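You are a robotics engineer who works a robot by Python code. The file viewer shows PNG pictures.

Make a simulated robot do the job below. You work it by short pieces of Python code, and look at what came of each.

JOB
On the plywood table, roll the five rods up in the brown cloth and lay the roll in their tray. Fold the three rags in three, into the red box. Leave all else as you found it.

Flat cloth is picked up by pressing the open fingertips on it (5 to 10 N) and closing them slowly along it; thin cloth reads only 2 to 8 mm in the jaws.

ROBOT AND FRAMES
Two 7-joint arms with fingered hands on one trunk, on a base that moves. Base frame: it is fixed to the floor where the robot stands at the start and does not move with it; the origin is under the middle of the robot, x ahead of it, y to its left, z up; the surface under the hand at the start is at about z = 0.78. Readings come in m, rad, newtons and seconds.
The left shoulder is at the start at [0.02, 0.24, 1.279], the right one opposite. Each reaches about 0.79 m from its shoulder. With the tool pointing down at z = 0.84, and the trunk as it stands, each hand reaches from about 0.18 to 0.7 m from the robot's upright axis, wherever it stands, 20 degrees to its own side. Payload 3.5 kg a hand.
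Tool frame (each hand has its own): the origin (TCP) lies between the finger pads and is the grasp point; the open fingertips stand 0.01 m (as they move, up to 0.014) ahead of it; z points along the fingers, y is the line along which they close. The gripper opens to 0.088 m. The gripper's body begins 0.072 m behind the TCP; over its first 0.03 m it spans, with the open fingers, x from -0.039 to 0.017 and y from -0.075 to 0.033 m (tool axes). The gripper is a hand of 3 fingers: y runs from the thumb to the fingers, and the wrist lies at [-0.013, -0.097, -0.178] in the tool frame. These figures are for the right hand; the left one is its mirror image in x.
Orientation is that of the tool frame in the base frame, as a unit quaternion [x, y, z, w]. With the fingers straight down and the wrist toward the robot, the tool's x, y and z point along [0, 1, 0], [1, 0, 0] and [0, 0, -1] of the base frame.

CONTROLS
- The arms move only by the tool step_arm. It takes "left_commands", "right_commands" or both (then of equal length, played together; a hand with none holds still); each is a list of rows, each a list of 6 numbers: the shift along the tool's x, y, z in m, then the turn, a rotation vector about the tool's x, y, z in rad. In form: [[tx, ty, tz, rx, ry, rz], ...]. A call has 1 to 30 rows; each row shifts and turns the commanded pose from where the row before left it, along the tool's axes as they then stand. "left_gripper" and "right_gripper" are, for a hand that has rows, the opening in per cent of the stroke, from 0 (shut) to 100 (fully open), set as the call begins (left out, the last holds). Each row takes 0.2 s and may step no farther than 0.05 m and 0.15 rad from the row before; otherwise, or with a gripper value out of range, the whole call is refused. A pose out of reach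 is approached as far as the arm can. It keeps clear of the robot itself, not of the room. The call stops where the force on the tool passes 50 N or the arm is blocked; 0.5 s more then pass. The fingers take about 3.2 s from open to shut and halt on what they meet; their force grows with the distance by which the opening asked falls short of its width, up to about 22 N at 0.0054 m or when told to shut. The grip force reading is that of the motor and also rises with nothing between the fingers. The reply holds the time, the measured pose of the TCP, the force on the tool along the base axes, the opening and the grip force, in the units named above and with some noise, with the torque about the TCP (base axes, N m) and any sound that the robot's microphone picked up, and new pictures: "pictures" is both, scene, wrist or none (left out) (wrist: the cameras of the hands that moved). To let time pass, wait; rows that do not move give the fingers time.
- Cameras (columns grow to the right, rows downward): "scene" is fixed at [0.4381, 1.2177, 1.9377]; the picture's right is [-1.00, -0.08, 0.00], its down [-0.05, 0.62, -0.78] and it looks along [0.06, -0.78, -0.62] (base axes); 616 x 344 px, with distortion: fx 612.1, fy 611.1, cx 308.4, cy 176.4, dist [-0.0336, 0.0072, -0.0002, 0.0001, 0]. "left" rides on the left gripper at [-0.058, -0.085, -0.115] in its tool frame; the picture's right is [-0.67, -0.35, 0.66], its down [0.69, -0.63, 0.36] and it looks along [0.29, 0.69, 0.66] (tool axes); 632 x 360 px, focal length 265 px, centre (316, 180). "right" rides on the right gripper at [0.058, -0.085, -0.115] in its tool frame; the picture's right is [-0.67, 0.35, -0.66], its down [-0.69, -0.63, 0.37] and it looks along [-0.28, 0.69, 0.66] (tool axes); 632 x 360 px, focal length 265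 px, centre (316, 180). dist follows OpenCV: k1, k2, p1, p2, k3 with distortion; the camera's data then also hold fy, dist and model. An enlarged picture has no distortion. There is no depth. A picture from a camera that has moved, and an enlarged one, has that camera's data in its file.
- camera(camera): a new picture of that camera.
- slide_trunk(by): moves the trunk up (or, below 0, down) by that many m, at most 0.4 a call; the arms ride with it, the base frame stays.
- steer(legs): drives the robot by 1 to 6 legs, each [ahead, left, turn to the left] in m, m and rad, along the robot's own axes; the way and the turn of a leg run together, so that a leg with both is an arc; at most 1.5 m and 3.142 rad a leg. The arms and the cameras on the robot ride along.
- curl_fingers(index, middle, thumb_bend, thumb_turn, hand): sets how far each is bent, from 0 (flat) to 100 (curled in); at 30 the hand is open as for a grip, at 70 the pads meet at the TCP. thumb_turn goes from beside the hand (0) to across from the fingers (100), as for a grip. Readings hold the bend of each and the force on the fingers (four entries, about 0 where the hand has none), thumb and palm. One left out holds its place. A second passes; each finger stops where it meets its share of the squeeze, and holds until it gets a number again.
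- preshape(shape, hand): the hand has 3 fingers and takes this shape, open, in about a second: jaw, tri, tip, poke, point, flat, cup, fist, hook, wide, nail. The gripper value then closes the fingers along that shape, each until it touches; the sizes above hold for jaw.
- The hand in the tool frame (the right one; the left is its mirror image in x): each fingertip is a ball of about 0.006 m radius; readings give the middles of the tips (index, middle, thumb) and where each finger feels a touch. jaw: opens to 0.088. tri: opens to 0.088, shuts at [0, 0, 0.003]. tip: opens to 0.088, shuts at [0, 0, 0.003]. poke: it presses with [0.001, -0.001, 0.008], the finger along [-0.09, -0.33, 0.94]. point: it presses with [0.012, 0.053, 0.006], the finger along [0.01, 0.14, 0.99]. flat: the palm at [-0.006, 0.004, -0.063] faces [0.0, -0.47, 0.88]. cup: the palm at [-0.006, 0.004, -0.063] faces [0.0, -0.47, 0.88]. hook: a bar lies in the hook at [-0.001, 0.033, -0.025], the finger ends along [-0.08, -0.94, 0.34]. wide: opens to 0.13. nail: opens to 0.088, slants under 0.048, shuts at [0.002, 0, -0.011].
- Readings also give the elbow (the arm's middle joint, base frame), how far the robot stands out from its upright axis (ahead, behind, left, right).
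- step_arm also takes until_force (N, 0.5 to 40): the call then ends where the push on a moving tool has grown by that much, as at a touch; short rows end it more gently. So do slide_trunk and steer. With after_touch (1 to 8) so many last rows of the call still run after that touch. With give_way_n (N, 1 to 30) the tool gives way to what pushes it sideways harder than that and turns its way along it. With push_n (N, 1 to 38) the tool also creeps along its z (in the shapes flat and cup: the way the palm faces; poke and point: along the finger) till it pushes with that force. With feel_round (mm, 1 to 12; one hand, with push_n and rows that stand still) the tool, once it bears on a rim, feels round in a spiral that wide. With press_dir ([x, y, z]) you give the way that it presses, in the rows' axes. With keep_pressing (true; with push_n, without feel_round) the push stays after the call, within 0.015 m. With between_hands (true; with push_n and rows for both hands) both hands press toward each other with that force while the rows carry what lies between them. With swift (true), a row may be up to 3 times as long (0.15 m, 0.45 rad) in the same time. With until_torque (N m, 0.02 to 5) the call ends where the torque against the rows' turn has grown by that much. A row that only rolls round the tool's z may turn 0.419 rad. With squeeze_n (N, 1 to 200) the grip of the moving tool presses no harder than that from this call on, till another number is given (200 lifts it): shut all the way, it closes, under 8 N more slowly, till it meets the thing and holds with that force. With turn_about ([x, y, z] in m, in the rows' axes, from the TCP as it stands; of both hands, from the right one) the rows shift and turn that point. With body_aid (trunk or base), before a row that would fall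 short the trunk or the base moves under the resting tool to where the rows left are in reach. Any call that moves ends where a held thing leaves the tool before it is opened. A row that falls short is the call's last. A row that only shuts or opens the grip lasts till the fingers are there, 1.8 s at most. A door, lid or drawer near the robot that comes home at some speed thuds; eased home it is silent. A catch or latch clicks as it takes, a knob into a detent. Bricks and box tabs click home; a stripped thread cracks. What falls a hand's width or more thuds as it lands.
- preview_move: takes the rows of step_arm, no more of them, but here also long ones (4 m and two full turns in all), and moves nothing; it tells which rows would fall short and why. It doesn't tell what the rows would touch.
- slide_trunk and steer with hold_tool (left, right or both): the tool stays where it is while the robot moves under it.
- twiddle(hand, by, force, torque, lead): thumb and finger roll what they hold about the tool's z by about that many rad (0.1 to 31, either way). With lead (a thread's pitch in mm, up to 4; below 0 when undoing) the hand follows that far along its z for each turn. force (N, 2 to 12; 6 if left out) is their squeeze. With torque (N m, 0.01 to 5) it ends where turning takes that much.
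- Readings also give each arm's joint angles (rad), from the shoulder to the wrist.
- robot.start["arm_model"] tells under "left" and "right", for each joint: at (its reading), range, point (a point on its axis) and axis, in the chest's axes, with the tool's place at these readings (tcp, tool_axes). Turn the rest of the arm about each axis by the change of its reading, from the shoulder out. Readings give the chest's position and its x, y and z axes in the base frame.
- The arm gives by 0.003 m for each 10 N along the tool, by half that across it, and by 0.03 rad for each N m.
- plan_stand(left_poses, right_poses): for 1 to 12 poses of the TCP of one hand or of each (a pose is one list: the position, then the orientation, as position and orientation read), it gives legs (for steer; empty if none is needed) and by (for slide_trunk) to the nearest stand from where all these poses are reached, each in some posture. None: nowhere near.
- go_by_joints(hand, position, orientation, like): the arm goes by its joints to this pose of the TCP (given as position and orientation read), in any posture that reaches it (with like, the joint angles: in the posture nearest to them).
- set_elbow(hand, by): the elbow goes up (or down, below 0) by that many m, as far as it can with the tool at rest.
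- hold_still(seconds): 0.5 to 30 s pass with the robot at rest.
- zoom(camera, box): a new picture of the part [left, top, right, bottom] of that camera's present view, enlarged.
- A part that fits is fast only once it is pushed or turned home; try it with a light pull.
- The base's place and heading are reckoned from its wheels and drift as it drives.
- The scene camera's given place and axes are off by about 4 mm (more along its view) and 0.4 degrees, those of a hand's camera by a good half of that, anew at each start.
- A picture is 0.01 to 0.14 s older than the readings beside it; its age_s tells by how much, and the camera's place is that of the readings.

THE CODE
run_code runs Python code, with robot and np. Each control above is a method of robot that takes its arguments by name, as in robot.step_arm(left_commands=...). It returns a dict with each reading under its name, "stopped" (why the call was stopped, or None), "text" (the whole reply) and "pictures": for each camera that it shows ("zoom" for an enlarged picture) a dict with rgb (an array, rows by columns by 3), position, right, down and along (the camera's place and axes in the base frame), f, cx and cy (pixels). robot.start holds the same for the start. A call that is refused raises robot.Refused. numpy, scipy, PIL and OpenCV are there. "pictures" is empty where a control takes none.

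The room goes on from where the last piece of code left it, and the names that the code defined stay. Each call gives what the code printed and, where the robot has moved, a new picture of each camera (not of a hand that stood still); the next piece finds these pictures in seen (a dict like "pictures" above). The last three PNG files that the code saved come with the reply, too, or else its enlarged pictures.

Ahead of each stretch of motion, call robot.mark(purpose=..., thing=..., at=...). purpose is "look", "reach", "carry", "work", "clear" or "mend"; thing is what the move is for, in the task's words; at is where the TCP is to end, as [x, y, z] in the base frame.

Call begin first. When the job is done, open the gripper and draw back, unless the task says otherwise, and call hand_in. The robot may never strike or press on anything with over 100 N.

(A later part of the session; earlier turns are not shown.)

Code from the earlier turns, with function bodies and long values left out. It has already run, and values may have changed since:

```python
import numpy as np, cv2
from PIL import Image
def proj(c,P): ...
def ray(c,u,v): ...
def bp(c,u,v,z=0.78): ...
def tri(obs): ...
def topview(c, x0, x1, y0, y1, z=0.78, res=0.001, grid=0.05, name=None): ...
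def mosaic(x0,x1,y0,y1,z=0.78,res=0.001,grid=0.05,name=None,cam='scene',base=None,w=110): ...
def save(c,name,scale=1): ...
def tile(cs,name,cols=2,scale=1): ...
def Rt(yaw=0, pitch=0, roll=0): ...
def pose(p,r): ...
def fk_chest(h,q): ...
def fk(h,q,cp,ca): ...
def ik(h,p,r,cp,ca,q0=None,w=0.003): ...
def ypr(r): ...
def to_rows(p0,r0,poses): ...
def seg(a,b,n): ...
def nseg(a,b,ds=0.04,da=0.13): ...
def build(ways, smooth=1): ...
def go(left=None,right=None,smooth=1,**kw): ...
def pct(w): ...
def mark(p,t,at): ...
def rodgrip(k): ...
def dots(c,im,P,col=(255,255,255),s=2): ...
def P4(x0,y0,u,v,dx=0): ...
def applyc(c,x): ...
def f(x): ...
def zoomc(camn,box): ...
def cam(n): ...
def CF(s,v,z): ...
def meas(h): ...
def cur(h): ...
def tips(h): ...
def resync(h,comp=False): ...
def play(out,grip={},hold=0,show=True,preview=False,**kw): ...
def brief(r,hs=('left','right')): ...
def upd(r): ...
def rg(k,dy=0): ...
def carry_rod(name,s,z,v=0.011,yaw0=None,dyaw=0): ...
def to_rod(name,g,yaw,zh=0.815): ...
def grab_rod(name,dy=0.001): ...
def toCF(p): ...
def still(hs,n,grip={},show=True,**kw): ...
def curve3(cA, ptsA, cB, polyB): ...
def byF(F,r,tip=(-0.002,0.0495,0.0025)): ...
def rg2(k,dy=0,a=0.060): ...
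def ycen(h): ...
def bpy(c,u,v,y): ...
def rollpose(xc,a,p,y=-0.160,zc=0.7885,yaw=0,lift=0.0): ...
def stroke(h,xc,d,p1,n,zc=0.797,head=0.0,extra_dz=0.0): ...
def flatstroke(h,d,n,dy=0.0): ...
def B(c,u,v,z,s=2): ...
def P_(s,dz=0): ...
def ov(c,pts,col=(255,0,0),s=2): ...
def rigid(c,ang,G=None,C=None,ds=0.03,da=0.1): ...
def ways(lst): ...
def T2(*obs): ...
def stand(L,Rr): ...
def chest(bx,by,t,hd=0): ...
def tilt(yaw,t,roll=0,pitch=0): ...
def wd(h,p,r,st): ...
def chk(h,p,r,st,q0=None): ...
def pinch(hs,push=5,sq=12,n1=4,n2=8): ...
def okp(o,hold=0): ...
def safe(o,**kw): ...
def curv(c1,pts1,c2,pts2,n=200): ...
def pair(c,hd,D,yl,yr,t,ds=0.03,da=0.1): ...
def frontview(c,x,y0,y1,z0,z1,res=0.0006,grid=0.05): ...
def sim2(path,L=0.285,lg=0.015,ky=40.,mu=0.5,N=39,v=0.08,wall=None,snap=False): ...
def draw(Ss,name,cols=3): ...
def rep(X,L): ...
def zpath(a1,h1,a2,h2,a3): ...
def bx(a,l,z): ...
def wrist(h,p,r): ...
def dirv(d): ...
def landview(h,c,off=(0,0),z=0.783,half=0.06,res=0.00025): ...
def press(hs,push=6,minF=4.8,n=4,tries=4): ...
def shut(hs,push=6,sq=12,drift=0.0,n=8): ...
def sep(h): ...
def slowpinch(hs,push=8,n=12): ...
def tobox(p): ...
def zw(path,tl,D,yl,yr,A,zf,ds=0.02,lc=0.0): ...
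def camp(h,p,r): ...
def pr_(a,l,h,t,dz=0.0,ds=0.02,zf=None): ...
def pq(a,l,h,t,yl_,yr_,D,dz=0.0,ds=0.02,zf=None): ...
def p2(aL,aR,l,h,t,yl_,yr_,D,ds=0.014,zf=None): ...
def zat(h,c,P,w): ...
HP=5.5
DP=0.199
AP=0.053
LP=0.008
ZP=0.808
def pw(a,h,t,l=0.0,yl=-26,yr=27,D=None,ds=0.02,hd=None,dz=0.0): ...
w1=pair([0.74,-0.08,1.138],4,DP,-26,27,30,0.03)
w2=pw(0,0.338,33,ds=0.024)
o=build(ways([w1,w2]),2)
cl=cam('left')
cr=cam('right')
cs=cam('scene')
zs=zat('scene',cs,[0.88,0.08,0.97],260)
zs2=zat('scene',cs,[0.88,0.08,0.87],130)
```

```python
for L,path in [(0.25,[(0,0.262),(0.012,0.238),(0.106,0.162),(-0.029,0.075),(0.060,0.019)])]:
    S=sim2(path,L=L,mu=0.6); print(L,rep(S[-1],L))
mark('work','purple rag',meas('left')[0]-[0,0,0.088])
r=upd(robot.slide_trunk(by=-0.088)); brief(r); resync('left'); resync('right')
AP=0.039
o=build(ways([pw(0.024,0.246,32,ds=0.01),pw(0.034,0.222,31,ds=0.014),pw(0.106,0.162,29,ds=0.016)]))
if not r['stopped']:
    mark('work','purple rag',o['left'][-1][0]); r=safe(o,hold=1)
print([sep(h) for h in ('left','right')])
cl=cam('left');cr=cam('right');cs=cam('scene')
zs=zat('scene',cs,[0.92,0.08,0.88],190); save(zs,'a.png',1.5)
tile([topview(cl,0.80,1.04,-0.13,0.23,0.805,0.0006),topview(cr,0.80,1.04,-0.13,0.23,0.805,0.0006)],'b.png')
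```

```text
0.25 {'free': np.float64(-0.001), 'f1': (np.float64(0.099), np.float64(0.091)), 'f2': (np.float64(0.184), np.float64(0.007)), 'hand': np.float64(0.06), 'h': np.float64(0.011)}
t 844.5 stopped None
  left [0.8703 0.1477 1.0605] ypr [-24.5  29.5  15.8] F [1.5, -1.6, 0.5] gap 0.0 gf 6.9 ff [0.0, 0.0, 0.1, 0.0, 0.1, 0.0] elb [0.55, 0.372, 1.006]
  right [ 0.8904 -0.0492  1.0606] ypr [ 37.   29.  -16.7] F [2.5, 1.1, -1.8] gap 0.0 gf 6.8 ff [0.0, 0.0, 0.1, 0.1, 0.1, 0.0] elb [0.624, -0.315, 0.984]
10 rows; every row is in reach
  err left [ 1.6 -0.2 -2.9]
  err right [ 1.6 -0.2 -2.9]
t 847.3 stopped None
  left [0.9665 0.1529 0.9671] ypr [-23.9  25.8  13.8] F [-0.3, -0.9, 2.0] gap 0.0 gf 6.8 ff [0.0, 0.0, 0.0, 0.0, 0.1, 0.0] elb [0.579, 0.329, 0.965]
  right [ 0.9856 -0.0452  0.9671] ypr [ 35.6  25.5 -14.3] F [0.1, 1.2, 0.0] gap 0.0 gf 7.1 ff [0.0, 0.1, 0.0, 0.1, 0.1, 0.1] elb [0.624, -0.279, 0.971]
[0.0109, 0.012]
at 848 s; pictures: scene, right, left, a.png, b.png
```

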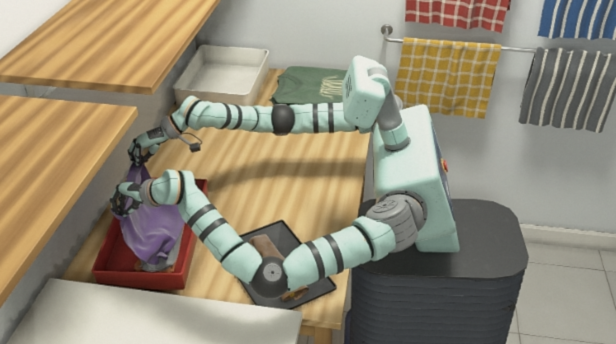

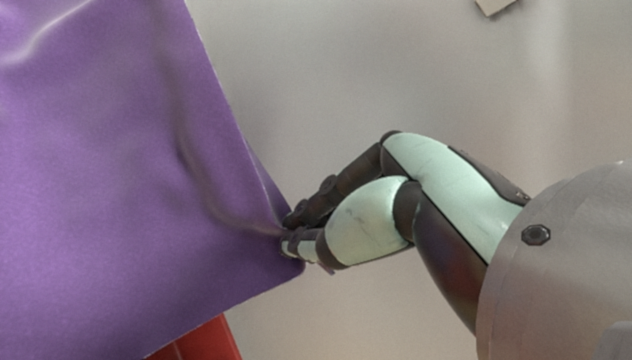

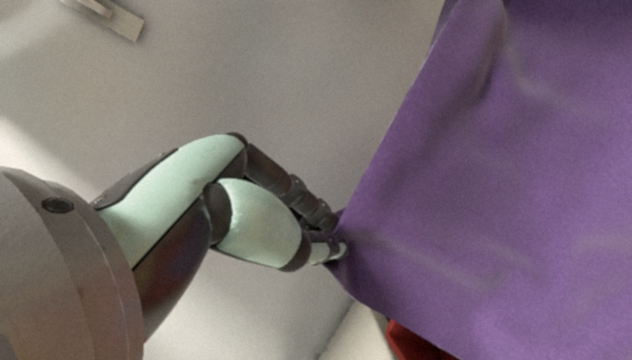

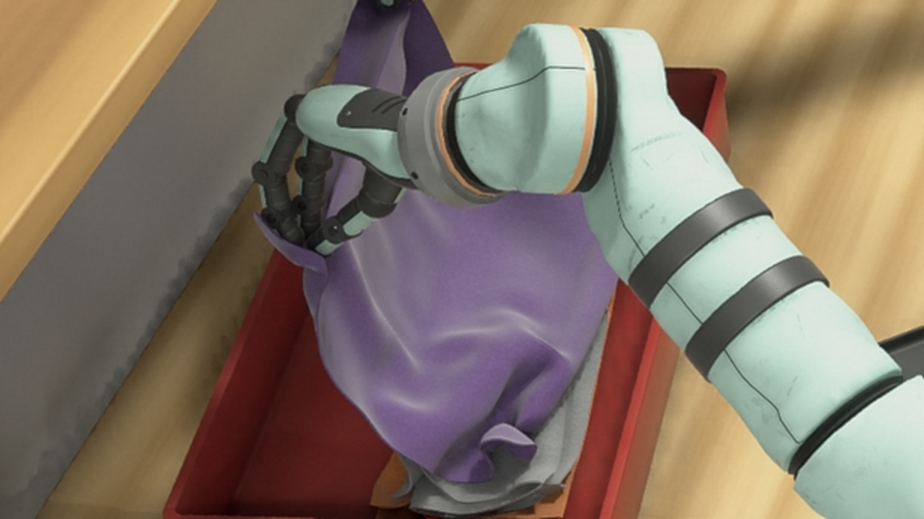

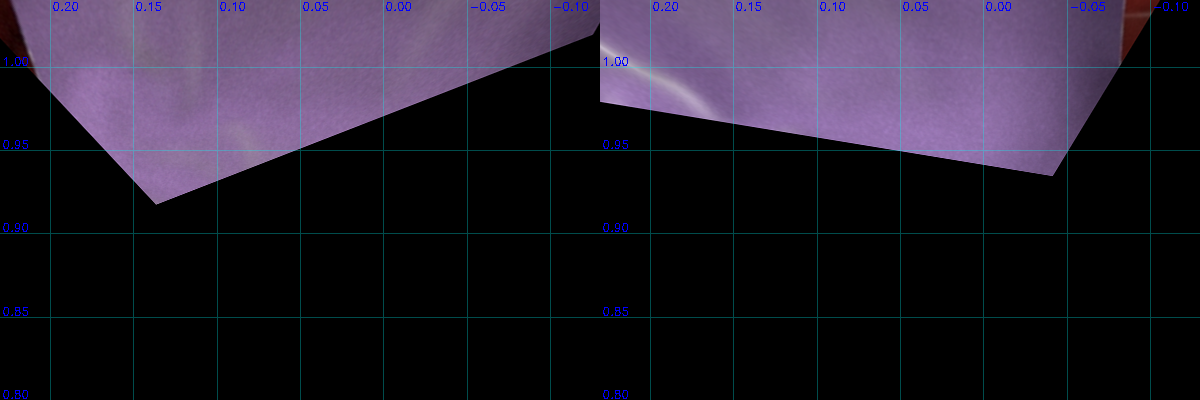

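```python
z2=zat('scene',cs,[0.90,0.14,0.82],75); save(z2,'a.png',1.6)
a=mosaic(0.80,1.04,-0.13,0.23,0.812,0.0005,0.02); Image.fromarray(a).save('b.png')
```

```text
at 848 s; pictures: a.png, b.png
```

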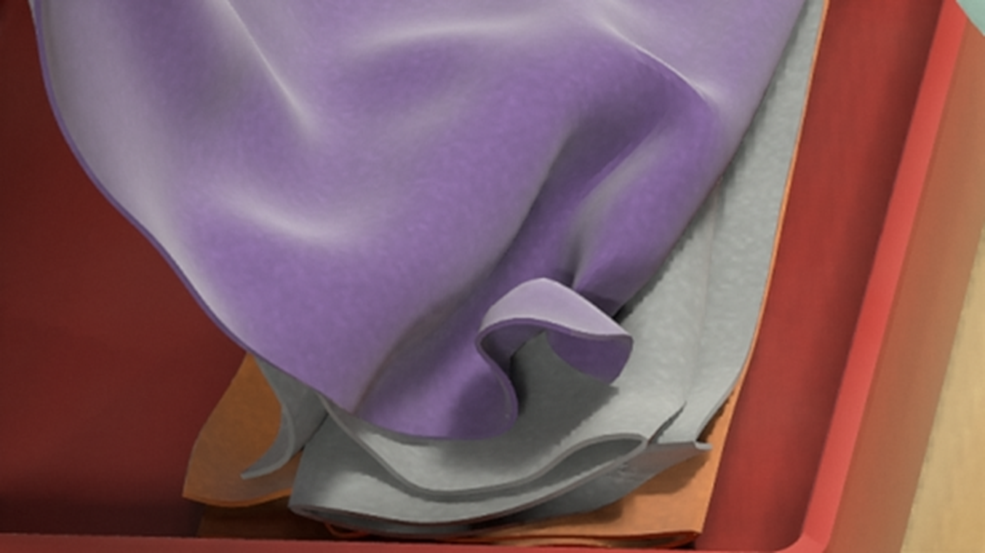

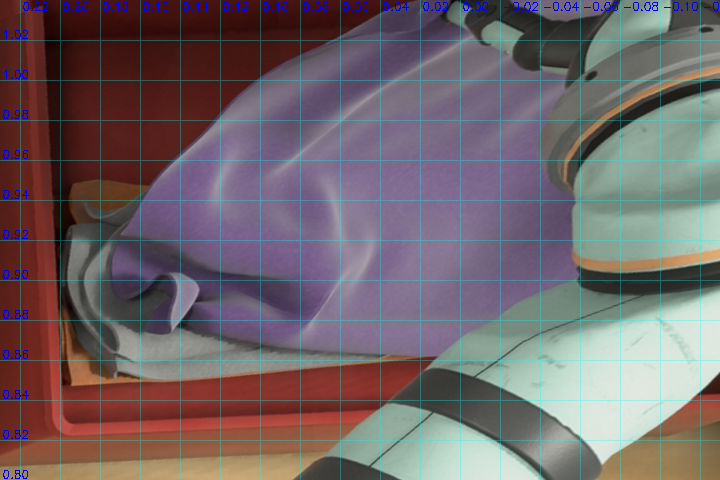

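```python
w=pw(0.112,0.182,29,l=-0.006,ds=0.01,hd=2.5,dz=0.02)
print({h:(w[h][0]-meas(h)[0]).round(3) for h in w})
o=build(ways([w])); mark('mend','purple rag',w['left'][0]); r=safe(o,hold=1)
print([sep(h) for h in ('left','right')])
cs=cam('scene'); z2=zat('scene',cs,[0.90,0.14,0.82],85); save(z2,'a.png',1.6)
a=mosaic(0.80,1.04,-0.13,0.23,0.812,0.0005,0.02); Image.fromarray(a).save('b.png')
```

```text
{'left': array([ 0.01 , -0.005,  0.033]), 'right': array([-0.001, -0.006,  0.013])}
4 rows; every row is in reach
  err left [ 0.6 -0.6 -0.5]
  err right [ 0.8  0.  -0.6]
t 849.1 stopped None
  left [0.977  0.1472 0.9995] ypr [-26.3  25.5  13.6] F [-0.5, -2.8, -1.8] gap 0.0 gf 6.9 ff [0.1, 0.0, 0.0, 0.0, 0.0, 0.0] elb [0.589, 0.314, 0.986]
  right [ 0.9859 -0.051   0.9794] ypr [ 32.9  25.3 -14. ] F [1.3, 1.4, -1.6] gap 0.0 gf 7.3 ff [0.0, 0.1, 0.1, 0.0, 0.0, 0.1] elb [0.624, -0.278, 0.979]
[0.0109, 0.012]
at 850 s; pictures: scene, right, left, a.png, b.png
```

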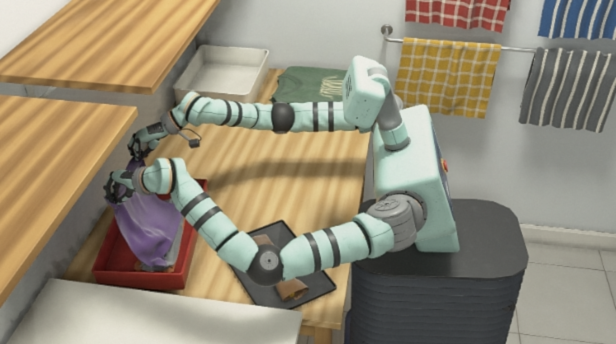

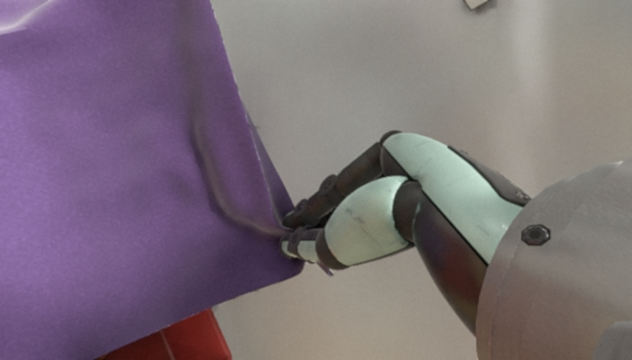

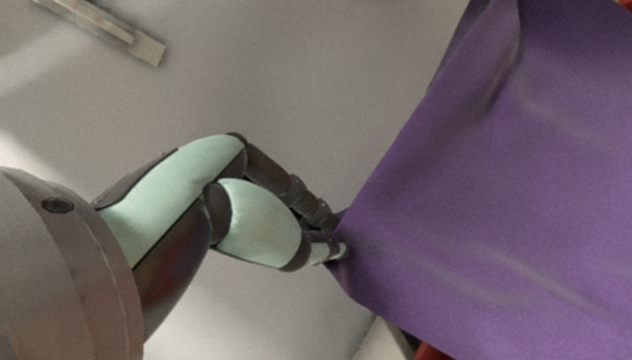

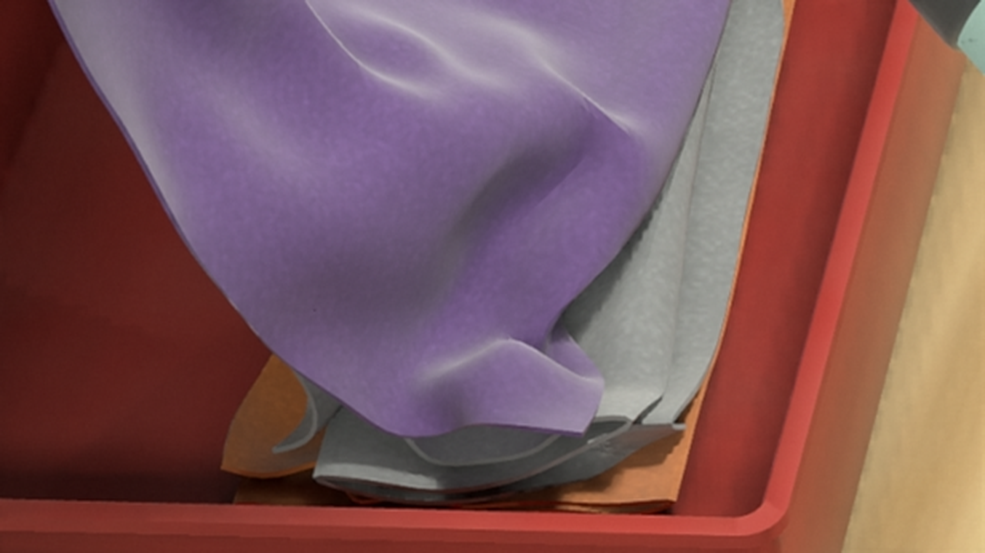

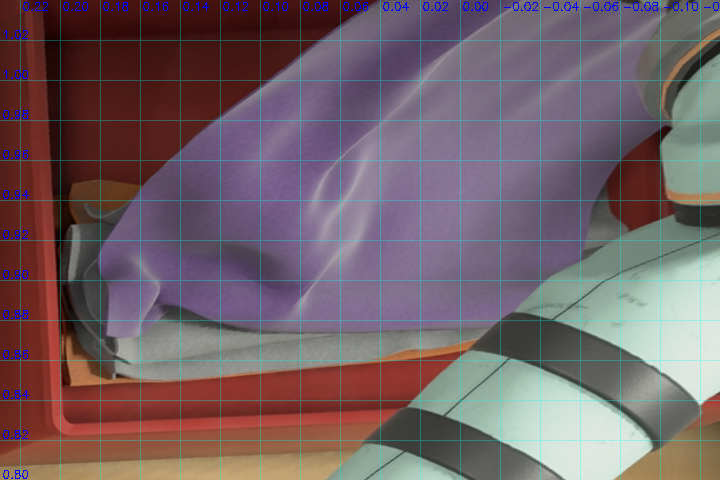

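```python
AP=0.046; HP=3.5; LP=0.004
o=build(ways([pw(0.106,0.160,28,ds=0.012,D=0.198),pw(-0.027,0.075,24,ds=0.016,D=0.198)]))
mark('work','purple rag',o['left'][-1][0]); r=safe(o,hold=1)
print([sep(h) for h in ('left','right')])
cl=cam('left');cr=cam('right');cs=cam('scene')
zs=zat('scene',cs,[0.91,0.10,0.84],140); save(zs,'a.png',1.6)
tile([topview(cl,0.80,1.04,-0.13,0.23,0.815,0.0006),topview(cr,0.80,1.04,-0.13,0.23,0.815,0.0006)],'b.png')
a=mosaic(0.80,1.04,-0.13,0.23,0.815,0.0005,0.02); Image.fromarray(a).save('c.png')
```

```text
13 rows; every row is in reach
  err left [0.5 0.5 0. ]
  err right [ 0.1 -0.4 -0.6]
t 853.0 stopped None
  left [0.8432 0.1432 0.883 ] ypr [-24.3  21.5  10.9] F [1.4, -1.0, -0.4] gap 0.0 gf 7.2 ff [0.0, 0.0, 0.0, 0.1, 0.0, 0.0] elb [0.515, 0.397, 0.925]
  right [ 0.8549 -0.0553  0.8824] ypr [ 32.6  21.3 -11.4] F [1.6, 1.5, -0.4] gap 0.0 gf 7.4 ff [0.0, 0.1, 0.1, 0.0, 0.1, 0.1] elb [0.595, -0.343, 0.873]
[0.0109, 0.012]
at 853 s; pictures: scene, right, left, a.png, b.png, c.png
```

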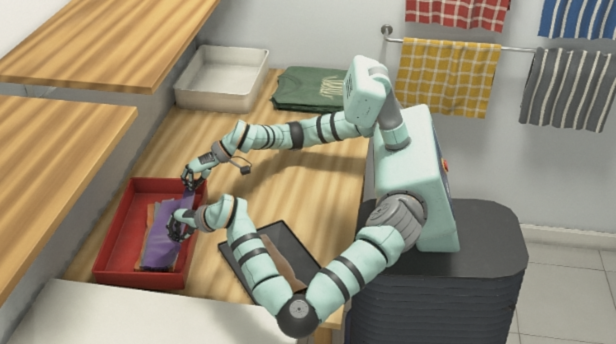

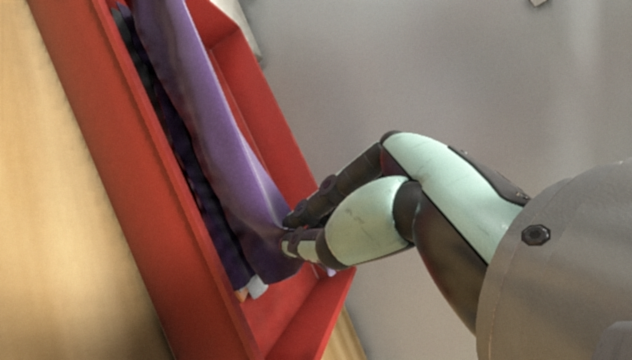

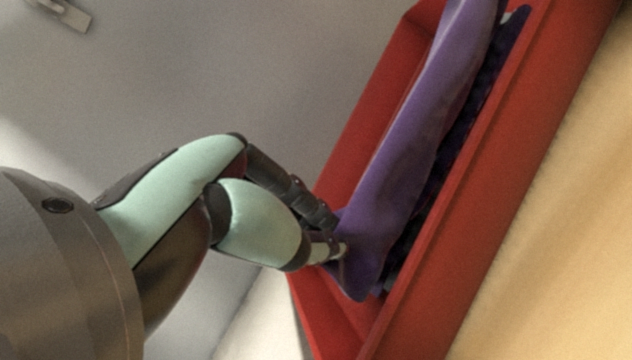

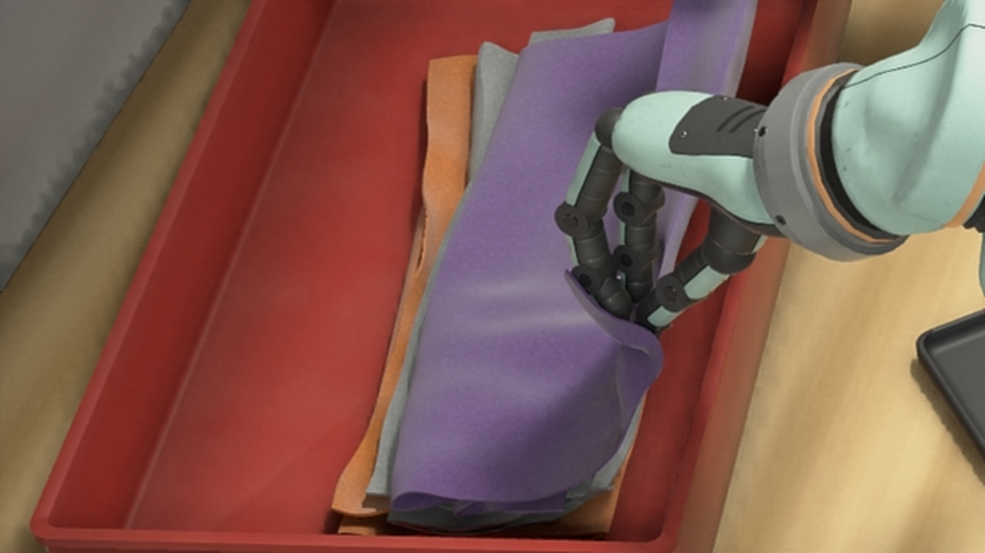

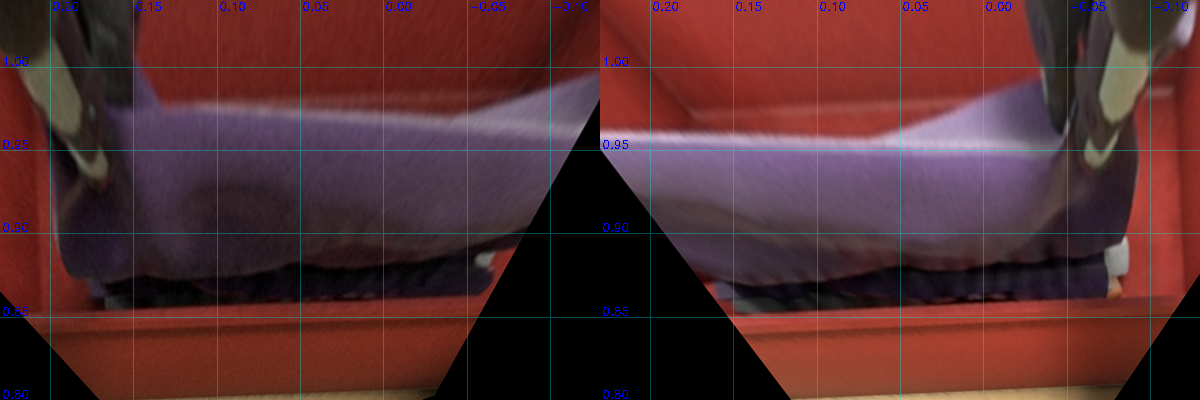

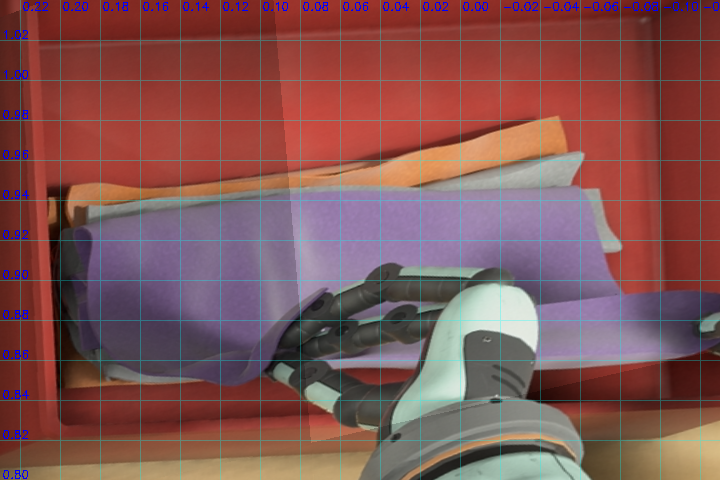

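```python
def gam(im,g=0.5): return (255*(im/255.)**g).astype(np.uint8)
zl=zat('left',cl,[0.87,0.09,0.81],300); zr=zat('right',cr,[0.87,-0.01,0.81],300)
tile([gam(zl['rgb']),gam(zr['rgb'])],'a.png',scale=1.2)
z2=zat('scene',cs,[0.895,0.16,0.83],62); Image.fromarray(gam(z2['rgb'],0.7)).resize((986,554)).save('b.png')
print(cl['position'],cr['position'])
```

```text
[0.7047 0.1192 0.9459] [ 0.7149 -0.0516  0.9454]
at 853 s; pictures: a.png, b.png
```

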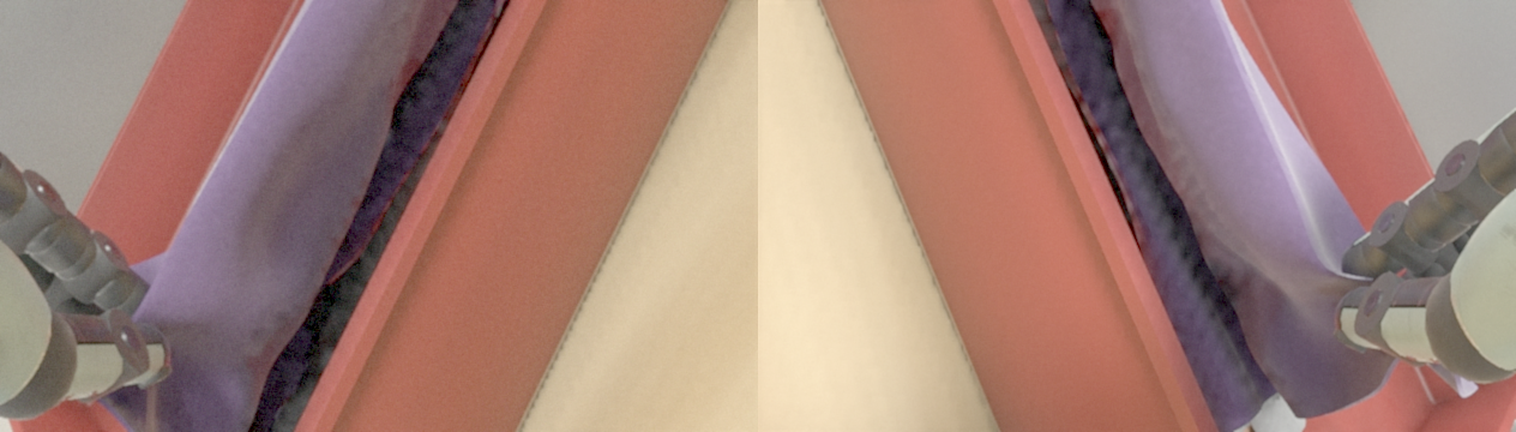

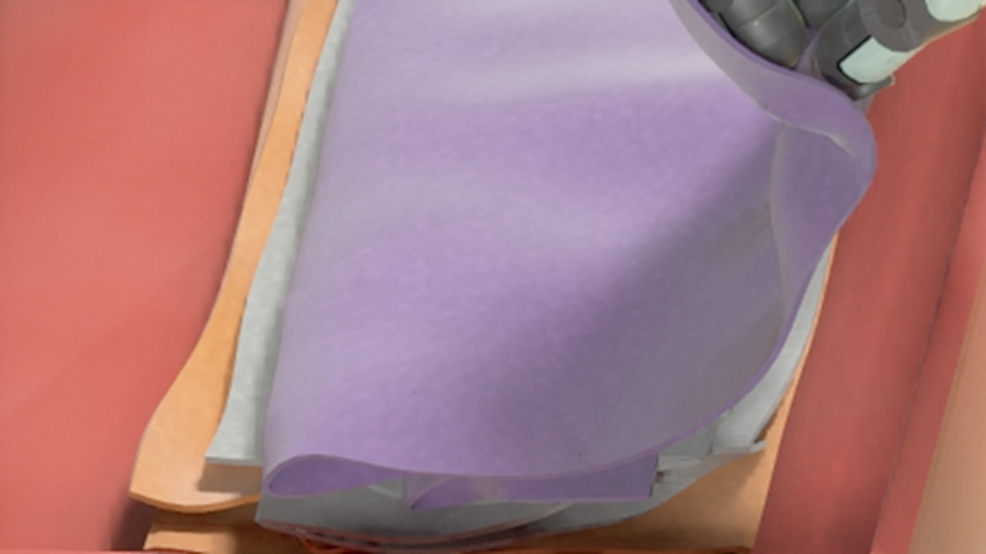

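```python
P=np.array([bpy(z2,u/1.6,v/1.6,y) for (u,v,y) in [(655,495,0.176),(410,505,0.178),(268,482,0.176),(340,455,0.175),(560,475,0.178),(700,430,0.178),(780,350,0.177),(820,250,0.173),(870,180,0.17),(850,110,0.165)]])
print(P.round(3)); print(np.linalg.norm(np.diff(P[2:],axis=0),axis=1).cumsum().round(3))
# free edge by two hand cameras
for z in (0.80,0.808,0.815):
    print(z,'L',[bp(zl,u/1.2,v/1.2,z).round(3) for u,v in [(330,283),(400,195),(470,70)]],'R',[bp(zr,u/1.2-632,v/1.2,z).round(3) for u,v in [(1140,245),(1080,100),(1215,425),(1275,395)]])
print(tips('left').round(3),tips('right').round(3))
```

```text
[[0.869 0.176 0.801]
 [0.909 0.178 0.798]
 [0.933 0.176 0.799]
 [0.92  0.175 0.805]
 [0.883 0.178 0.807]
 [0.859 0.178 0.819]
 [0.844 0.177 0.838]
 [0.836 0.173 0.857]
 [0.827 0.17  0.87 ]
 [0.83  0.165 0.88 ]]
[0.014 0.051 0.079 0.103 0.123 0.14  0.151]
0.8 L [array([0.888, 0.114, 0.8  ]), array([0.879, 0.079, 0.8  ]), array([0.878, 0.035, 0.8  ])] R [array([ 0.877, -0.016,  0.8  ]), array([0.876, 0.033, 0.8  ]), array([ 0.878, -0.073,  0.8  ]), array([ 0.909, -0.076,  0.8  ])]
0.808 L [array([0.878, 0.114, 0.808]), array([0.869, 0.081, 0.808]), array([0.868, 0.04 , 0.808])] R [array([ 0.868, -0.018,  0.808]), array([0.868, 0.029, 0.808]), array([ 0.869, -0.072,  0.808]), array([ 0.898, -0.074,  0.808])]
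0.815 L [array([0.869, 0.114, 0.815]), array([0.861, 0.083, 0.815]), array([0.86 , 0.044, 0.815])] R [array([ 0.86 , -0.019,  0.815]), array([0.86 , 0.025, 0.815]), array([ 0.861, -0.071,  0.815]), array([ 0.889, -0.073,  0.815])]
[[0.844 0.139 0.88 ]
 [0.85  0.152 0.882]
 [0.837 0.148 0.877]] [[ 0.855 -0.049  0.879]
 [ 0.863 -0.062  0.881]
 [ 0.849 -0.062  0.877]]
at 853 s; pictures: none, as the robot has not moved
```

```python
for L,fin in [(0.24,[(0.045,0.024)]),(0.24,[(-0.015,0.060),(0.045,0.024)]),(0.24,[(-0.02,0.055),(0.040,0.024)])]:
    S=sim2([(0,0.252),(0.012,0.228),(0.105,0.166),(-0.028,0.081)]+fin,L=L,mu=0.6); print(L,fin,rep(S[2],L),rep(S[-1],L))
```

```text
0.24 [(0.045, 0.024)] {'free': np.float64(-0.001), 'f1': (np.float64(0.088), np.float64(0.081)), 'f2': (np.float64(0.24), np.float64(-0.028)), 'hand': np.float64(-0.028), 'h': np.float64(0.063)} {'free': np.float64(-0.001), 'f1': (np.float64(0.088), np.float64(0.084)), 'f2': (np.float64(0.183), np.float64(-0.005)), 'hand': np.float64(0.045), 'h': np.float64(0.012)}
0.24 [(-0.015, 0.06), (0.045, 0.024)] {'free': np.float64(-0.001), 'f1': (np.float64(0.088), np.float64(0.081)), 'f2': (np.float64(0.24), np.float64(-0.028)), 'hand': np.float64(-0.028), 'h': np.float64(0.063)} {'free': np.float64(-0.001), 'f1': (np.float64(0.088), np.float64(0.084)), 'f2': (np.float64(0.183), np.float64(-0.005)), 'hand': np.float64(0.045), 'h': np.float64(0.013)}
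0.24 [(-0.02, 0.055), (0.04, 0.024)] {'free': np.float64(-0.001), 'f1': (np.float64(0.088), np.float64(0.081)), 'f2': (np.float64(0.24), np.float64(-0.028)), 'hand': np.float64(-0.028), 'h': np.float64(0.063)} {'free': np.float64(-0.001), 'f1': (np.float64(0.088), np.float64(0.084)), 'f2': (np.float64(0.183), np.float64(-0.007)), 'hand': np.float64(0.04), 'h': np.float64(0.013)}
at 853 s; pictures: none, as the robot has not moved
```

```python
wm=pair([0.872,0.045,0.858],3.6,0.198,-26,27,23,0.012)
wf=pair([0.919,0.047,0.826],3.8,0.198,-26,27,22,0.012)
wf['left']=(wf['left'][0]+[0,0,0.002],)+wf['left'][1:]
o=build(ways([wm,wf])); mark('work','purple rag',o['left'][-1][0]); r=safe(o,hold=2)
print([sep(h) for h in ('left','right')])
cl=cam('left');cr=cam('right');cs=cam('scene')
zs=zat('scene',cs,[0.91,0.08,0.83],150); save(zs,'a.png',1.6)
z2=zat('scene',cs,[0.905,0.16,0.82],62); Image.fromarray(gam(z2['rgb'],0.7)).resize((986,554)).save('b.png')
tile([gam(topview(cl,0.80,1.04,-0.13,0.23,0.815,0.0006),0.7),gam(topview(cr,0.80,1.04,-0.13,0.23,0.815,0.0006),0.7)],'c.png')
```

```text
8 rows; every row is in reach
  err left [-0.3  0.7 -0.5]
  err right [-0.5  0.1 -0.8]
t 855.5 stopped None
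  left [0.9121 0.1465 0.8275] ypr [-23.7  19.6  10. ] F [0.33, -0.5, 0.25] gap 0.0 gf 6.8 ff [0.1, 0.1, 0.1, 0.0, 0.1, 0.0] elb [0.541, 0.361, 0.9]
  right [ 0.9251 -0.0517  0.8252] ypr [ 32.7  19.5 -10.7] F [0.91, 0.31, -1.35] gap 0.0 gf 6.8 ff [0.0, 0.0, 0.1, 0.0, 0.0, 0.0] elb [0.599, -0.32, 0.876]
[0.0109, 0.012]
at 856 s; pictures: scene, right, left, a.png, b.png, c.png
```

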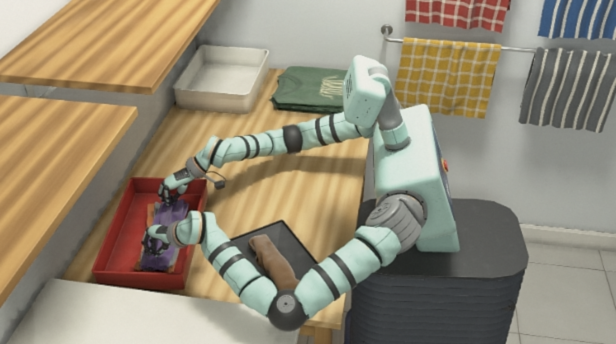

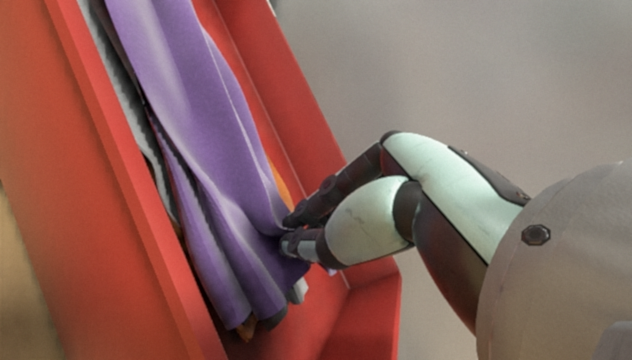

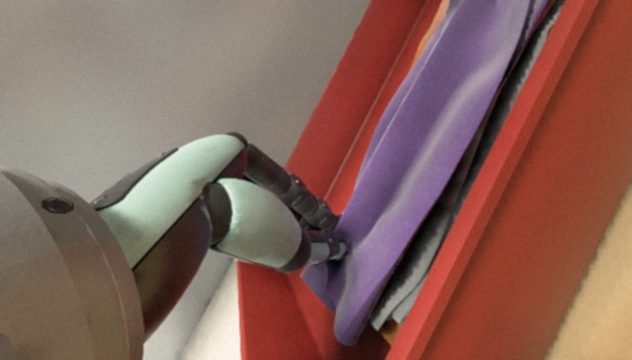

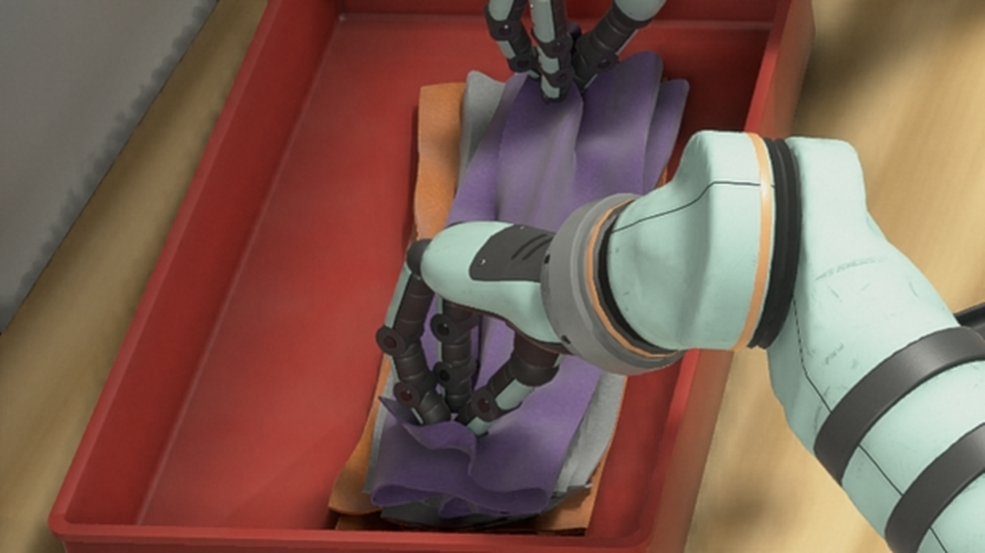

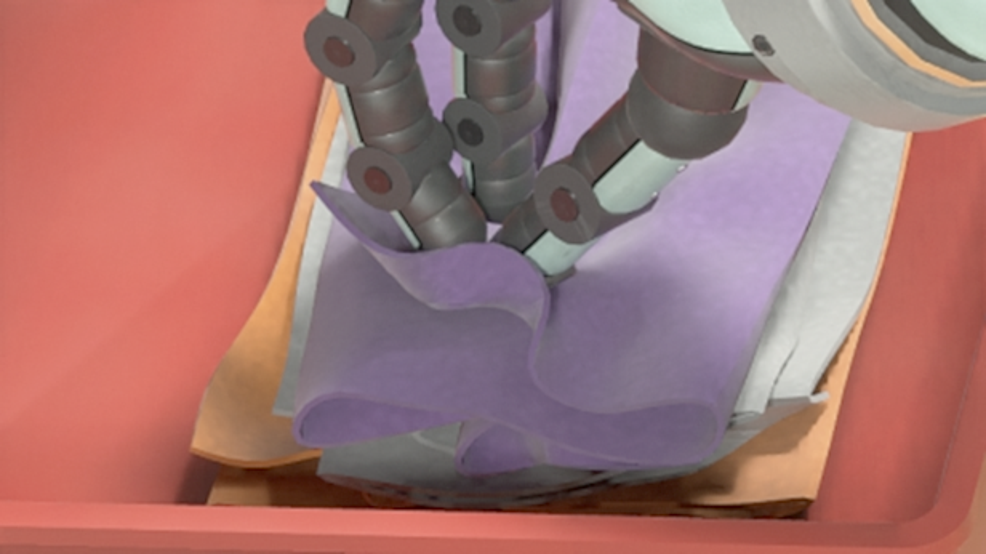

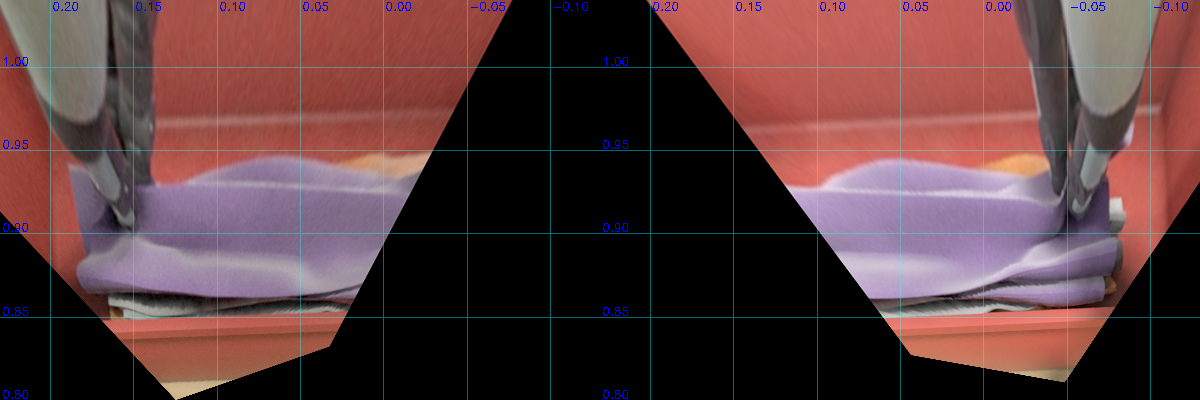

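```python
pl,rl=cur('left');pr,rr=cur('right')
W={'left':[(pl+[0.010,0.0,-0.001],rl,0.0016,0.1)],'right':[(pr+[0.008,0.0,-0.001],rr,0.0016,0.1)]}
o=build(W,0); mark('clear','purple rag',o['left'][-1][0]); r=safe(o,grip={'left':pct(0.032),'right':pct(0.032)},hold=1)
cs=cam('scene'); z2=zat('scene',cs,[0.905,0.16,0.82],62); Image.fromarray(gam(z2['rgb'],0.7)).resize((986,554)).save('a.png')
if not r['stopped']:
    pl,rl=cur('left');pr,rr=cur('right')
    W={'left':[(pl+[0.0,-0.002,0.02],rl,0.008,0.1),(pl+[-0.004,-0.002,0.05],rl,0.014,0.1)],'right':[(pr+[0.0,0.002,0.02],rr,0.008,0.1),(pr+[-0.004,0.002,0.05],rr,0.014,0.1)]}
    o=build(W); mark('clear','purple rag',o['left'][-1][0]); r=safe(o)
cl=cam('left');cr=cam('right');cs=cam('scene')
zs=zat('scene',cs,[0.91,0.08,0.83],150); save(zs,'b.png',1.6)
tile([gam(topview(cl,0.80,1.04,-0.13,0.23,0.815,0.0006),0.7),gam(topview(cr,0.80,1.04,-0.13,0.23,0.815,0.0006),0.7)],'c.png')
```

```text
7 rows; every row is in reach
  err left [ 0.4  0.4 -0.2]
  err right [-0.1  0.4 -0.6]
t 857.4 stopped None
  left [0.9228 0.1462 0.8268] ypr [-23.7  19.6  10. ] F [1.6, 0.6, -1.5] gap 0.0313 gf 0.1 ff [0.0, 0.0, 0.0, 0.0, 0.0, 0.1] elb [0.546, 0.354, 0.9]
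  right [ 0.9335 -0.0514  0.8244] ypr [ 32.7  19.5 -10.7] F [1.4, -1.2, -0.7] gap 0.0327 gf 0.1 ff [0.1, 0.0, 0.1, 0.0, 0.0, 0.0] elb [0.6011, -0.316, 0.88]
6 rows; every row is in reach
  err left [ 0.3  1.4 -0.5]
  err right [ 0.  -0.1 -0.4]
t 859.0 stopped None
  left [0.9187 0.1452 0.8765] ypr [-23.7  19.6  10. ] F [0.4, -1.1, -0.3] gap 0.0313 gf 0.1 ff [0.0, 0.0, 0.0, 0.1, 0.0, 0.1] elb [0.553, 0.356, 0.925]
  right [ 0.9296 -0.0499  0.8746] ypr [ 32.7  19.5 -10.7] F [1.9, -0.5, -0.8] gap 0.0325 gf 0.1 ff [0.0, 0.0, 0.0, 0.0, 0.0, 0.0] elb [0.609, -0.312, 0.903]
at 859 s; pictures: scene, right, left, a.png, b.png, c.png
```

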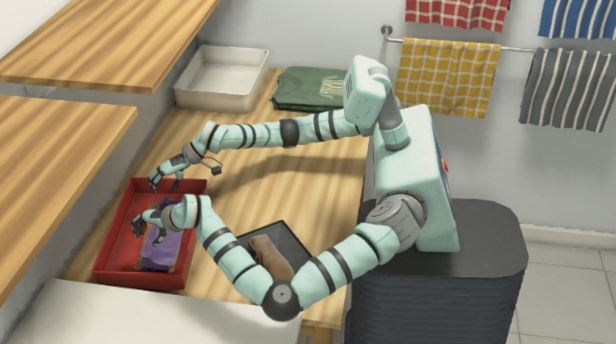

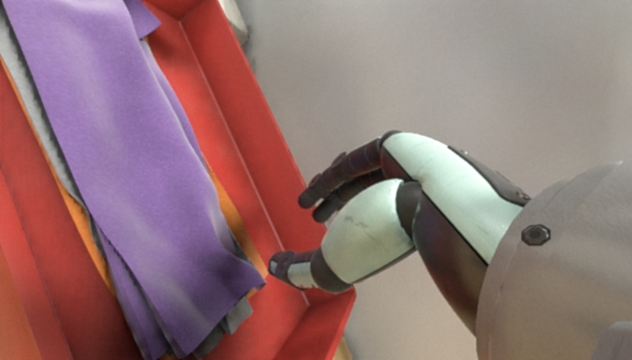

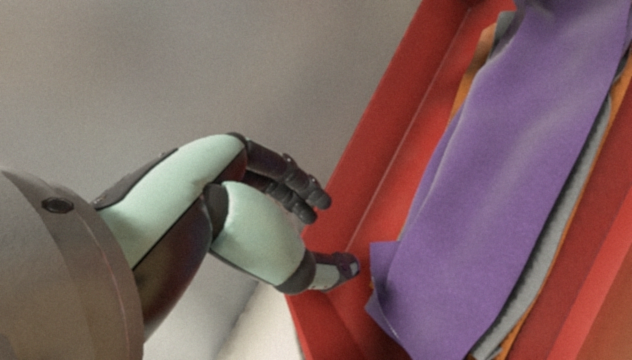

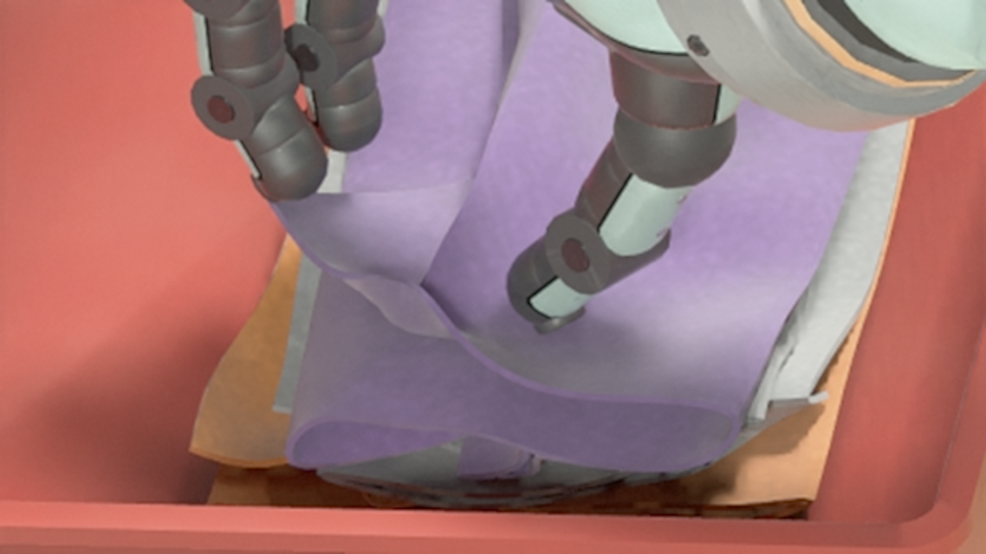

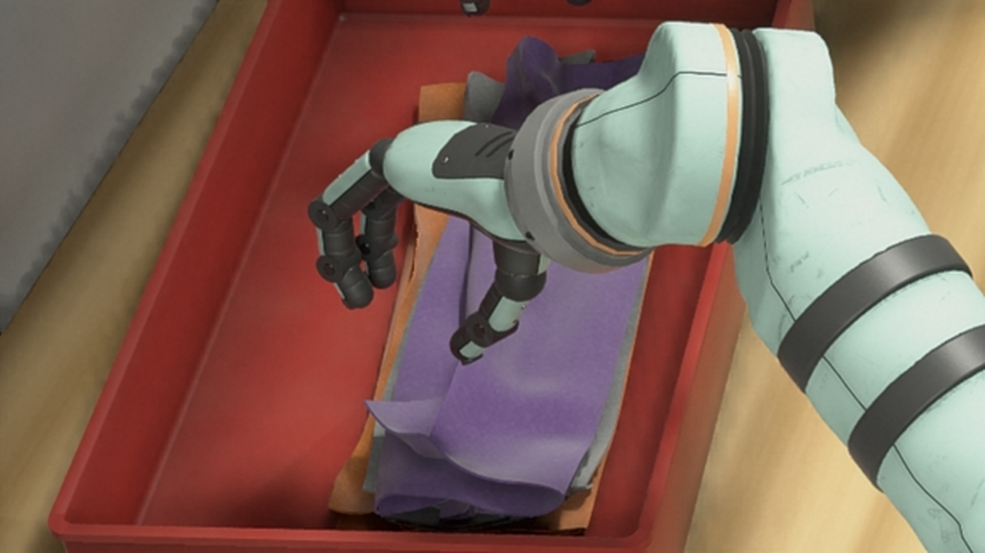

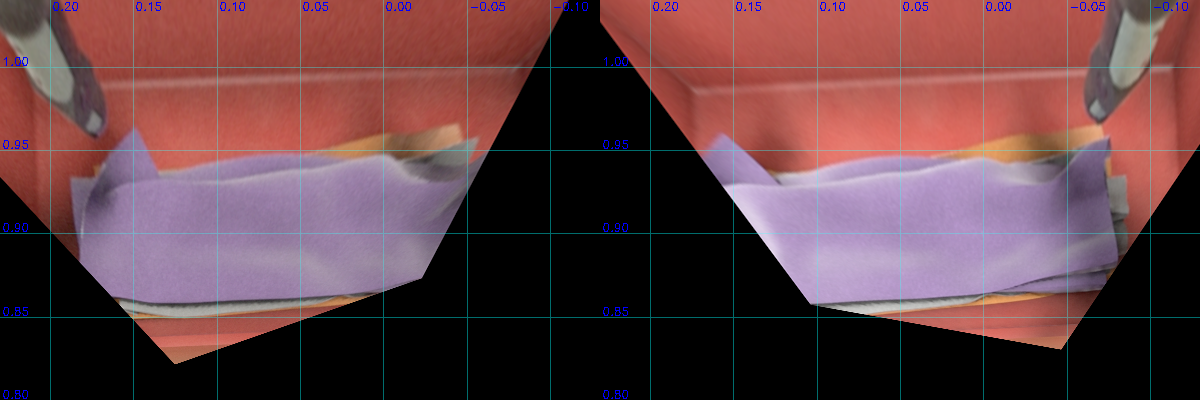

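```python
z2=zat('scene',cs,[0.915,0.13,0.82],62); Image.fromarray(gam(z2['rgb'],0.7)).resize((986,554)).save('a.png')
zl=zat('left',cl,[0.93,0.10,0.815],200); zr=zat('right',cr,[0.935,0.03,0.815],260)
tile([gam(zl['rgb'],0.7),gam(zr['rgb'],0.7)],'b.png',scale=1.2)
zr2=zat('right',cr,[0.92,-0.06,0.815],160); save(zr2,'c.png',1.4)
```

```text
at 859 s; pictures: a.png, b.png, c.png
```

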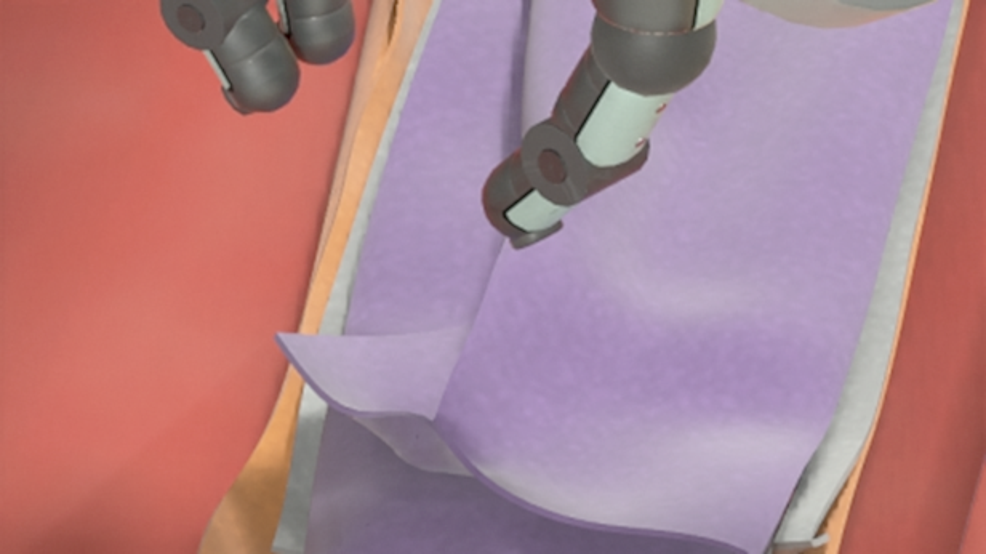

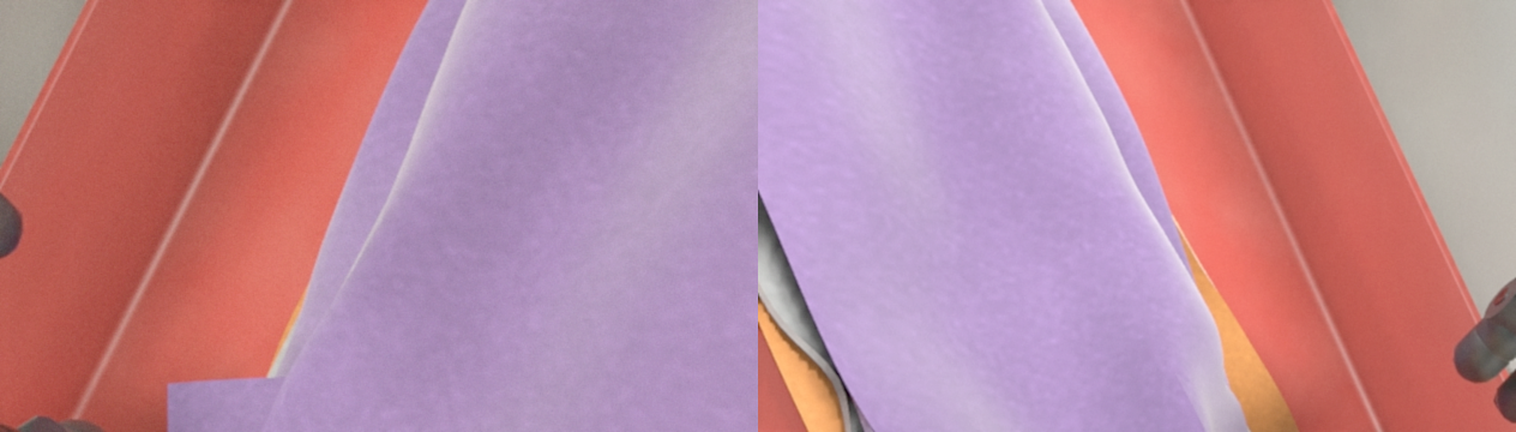

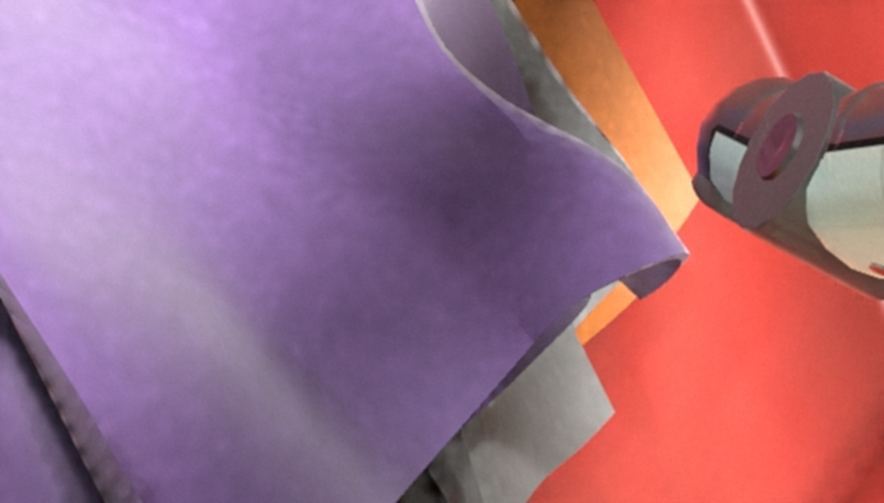

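```python
zl=zat('left',cl,[0.935,0.16,0.825],130); zr=zat('right',cr,[0.935,0.15,0.825],110)
z2=zat('scene',cs,[0.92,0.15,0.82],50)
Image.fromarray(gam(zl['rgb'],0.7)).resize((1264,720)).save('a.png');Image.fromarray(gam(zr['rgb'],0.7)).resize((1264,720)).save('b.png');Image.fromarray(gam(z2['rgb'],0.7)).resize((1232,692)).save('c.png')
print(zl['rgb'].shape,zr['rgb'].shape,z2['rgb'].shape,cl['position'],cr['position'])
```

```text
(360, 632, 3) (360, 632, 3) (346, 616, 3) [0.7828 0.1208 0.9442] [ 0.7918 -0.047   0.9422]
at 859 s; pictures: a.png, b.png, c.png
```

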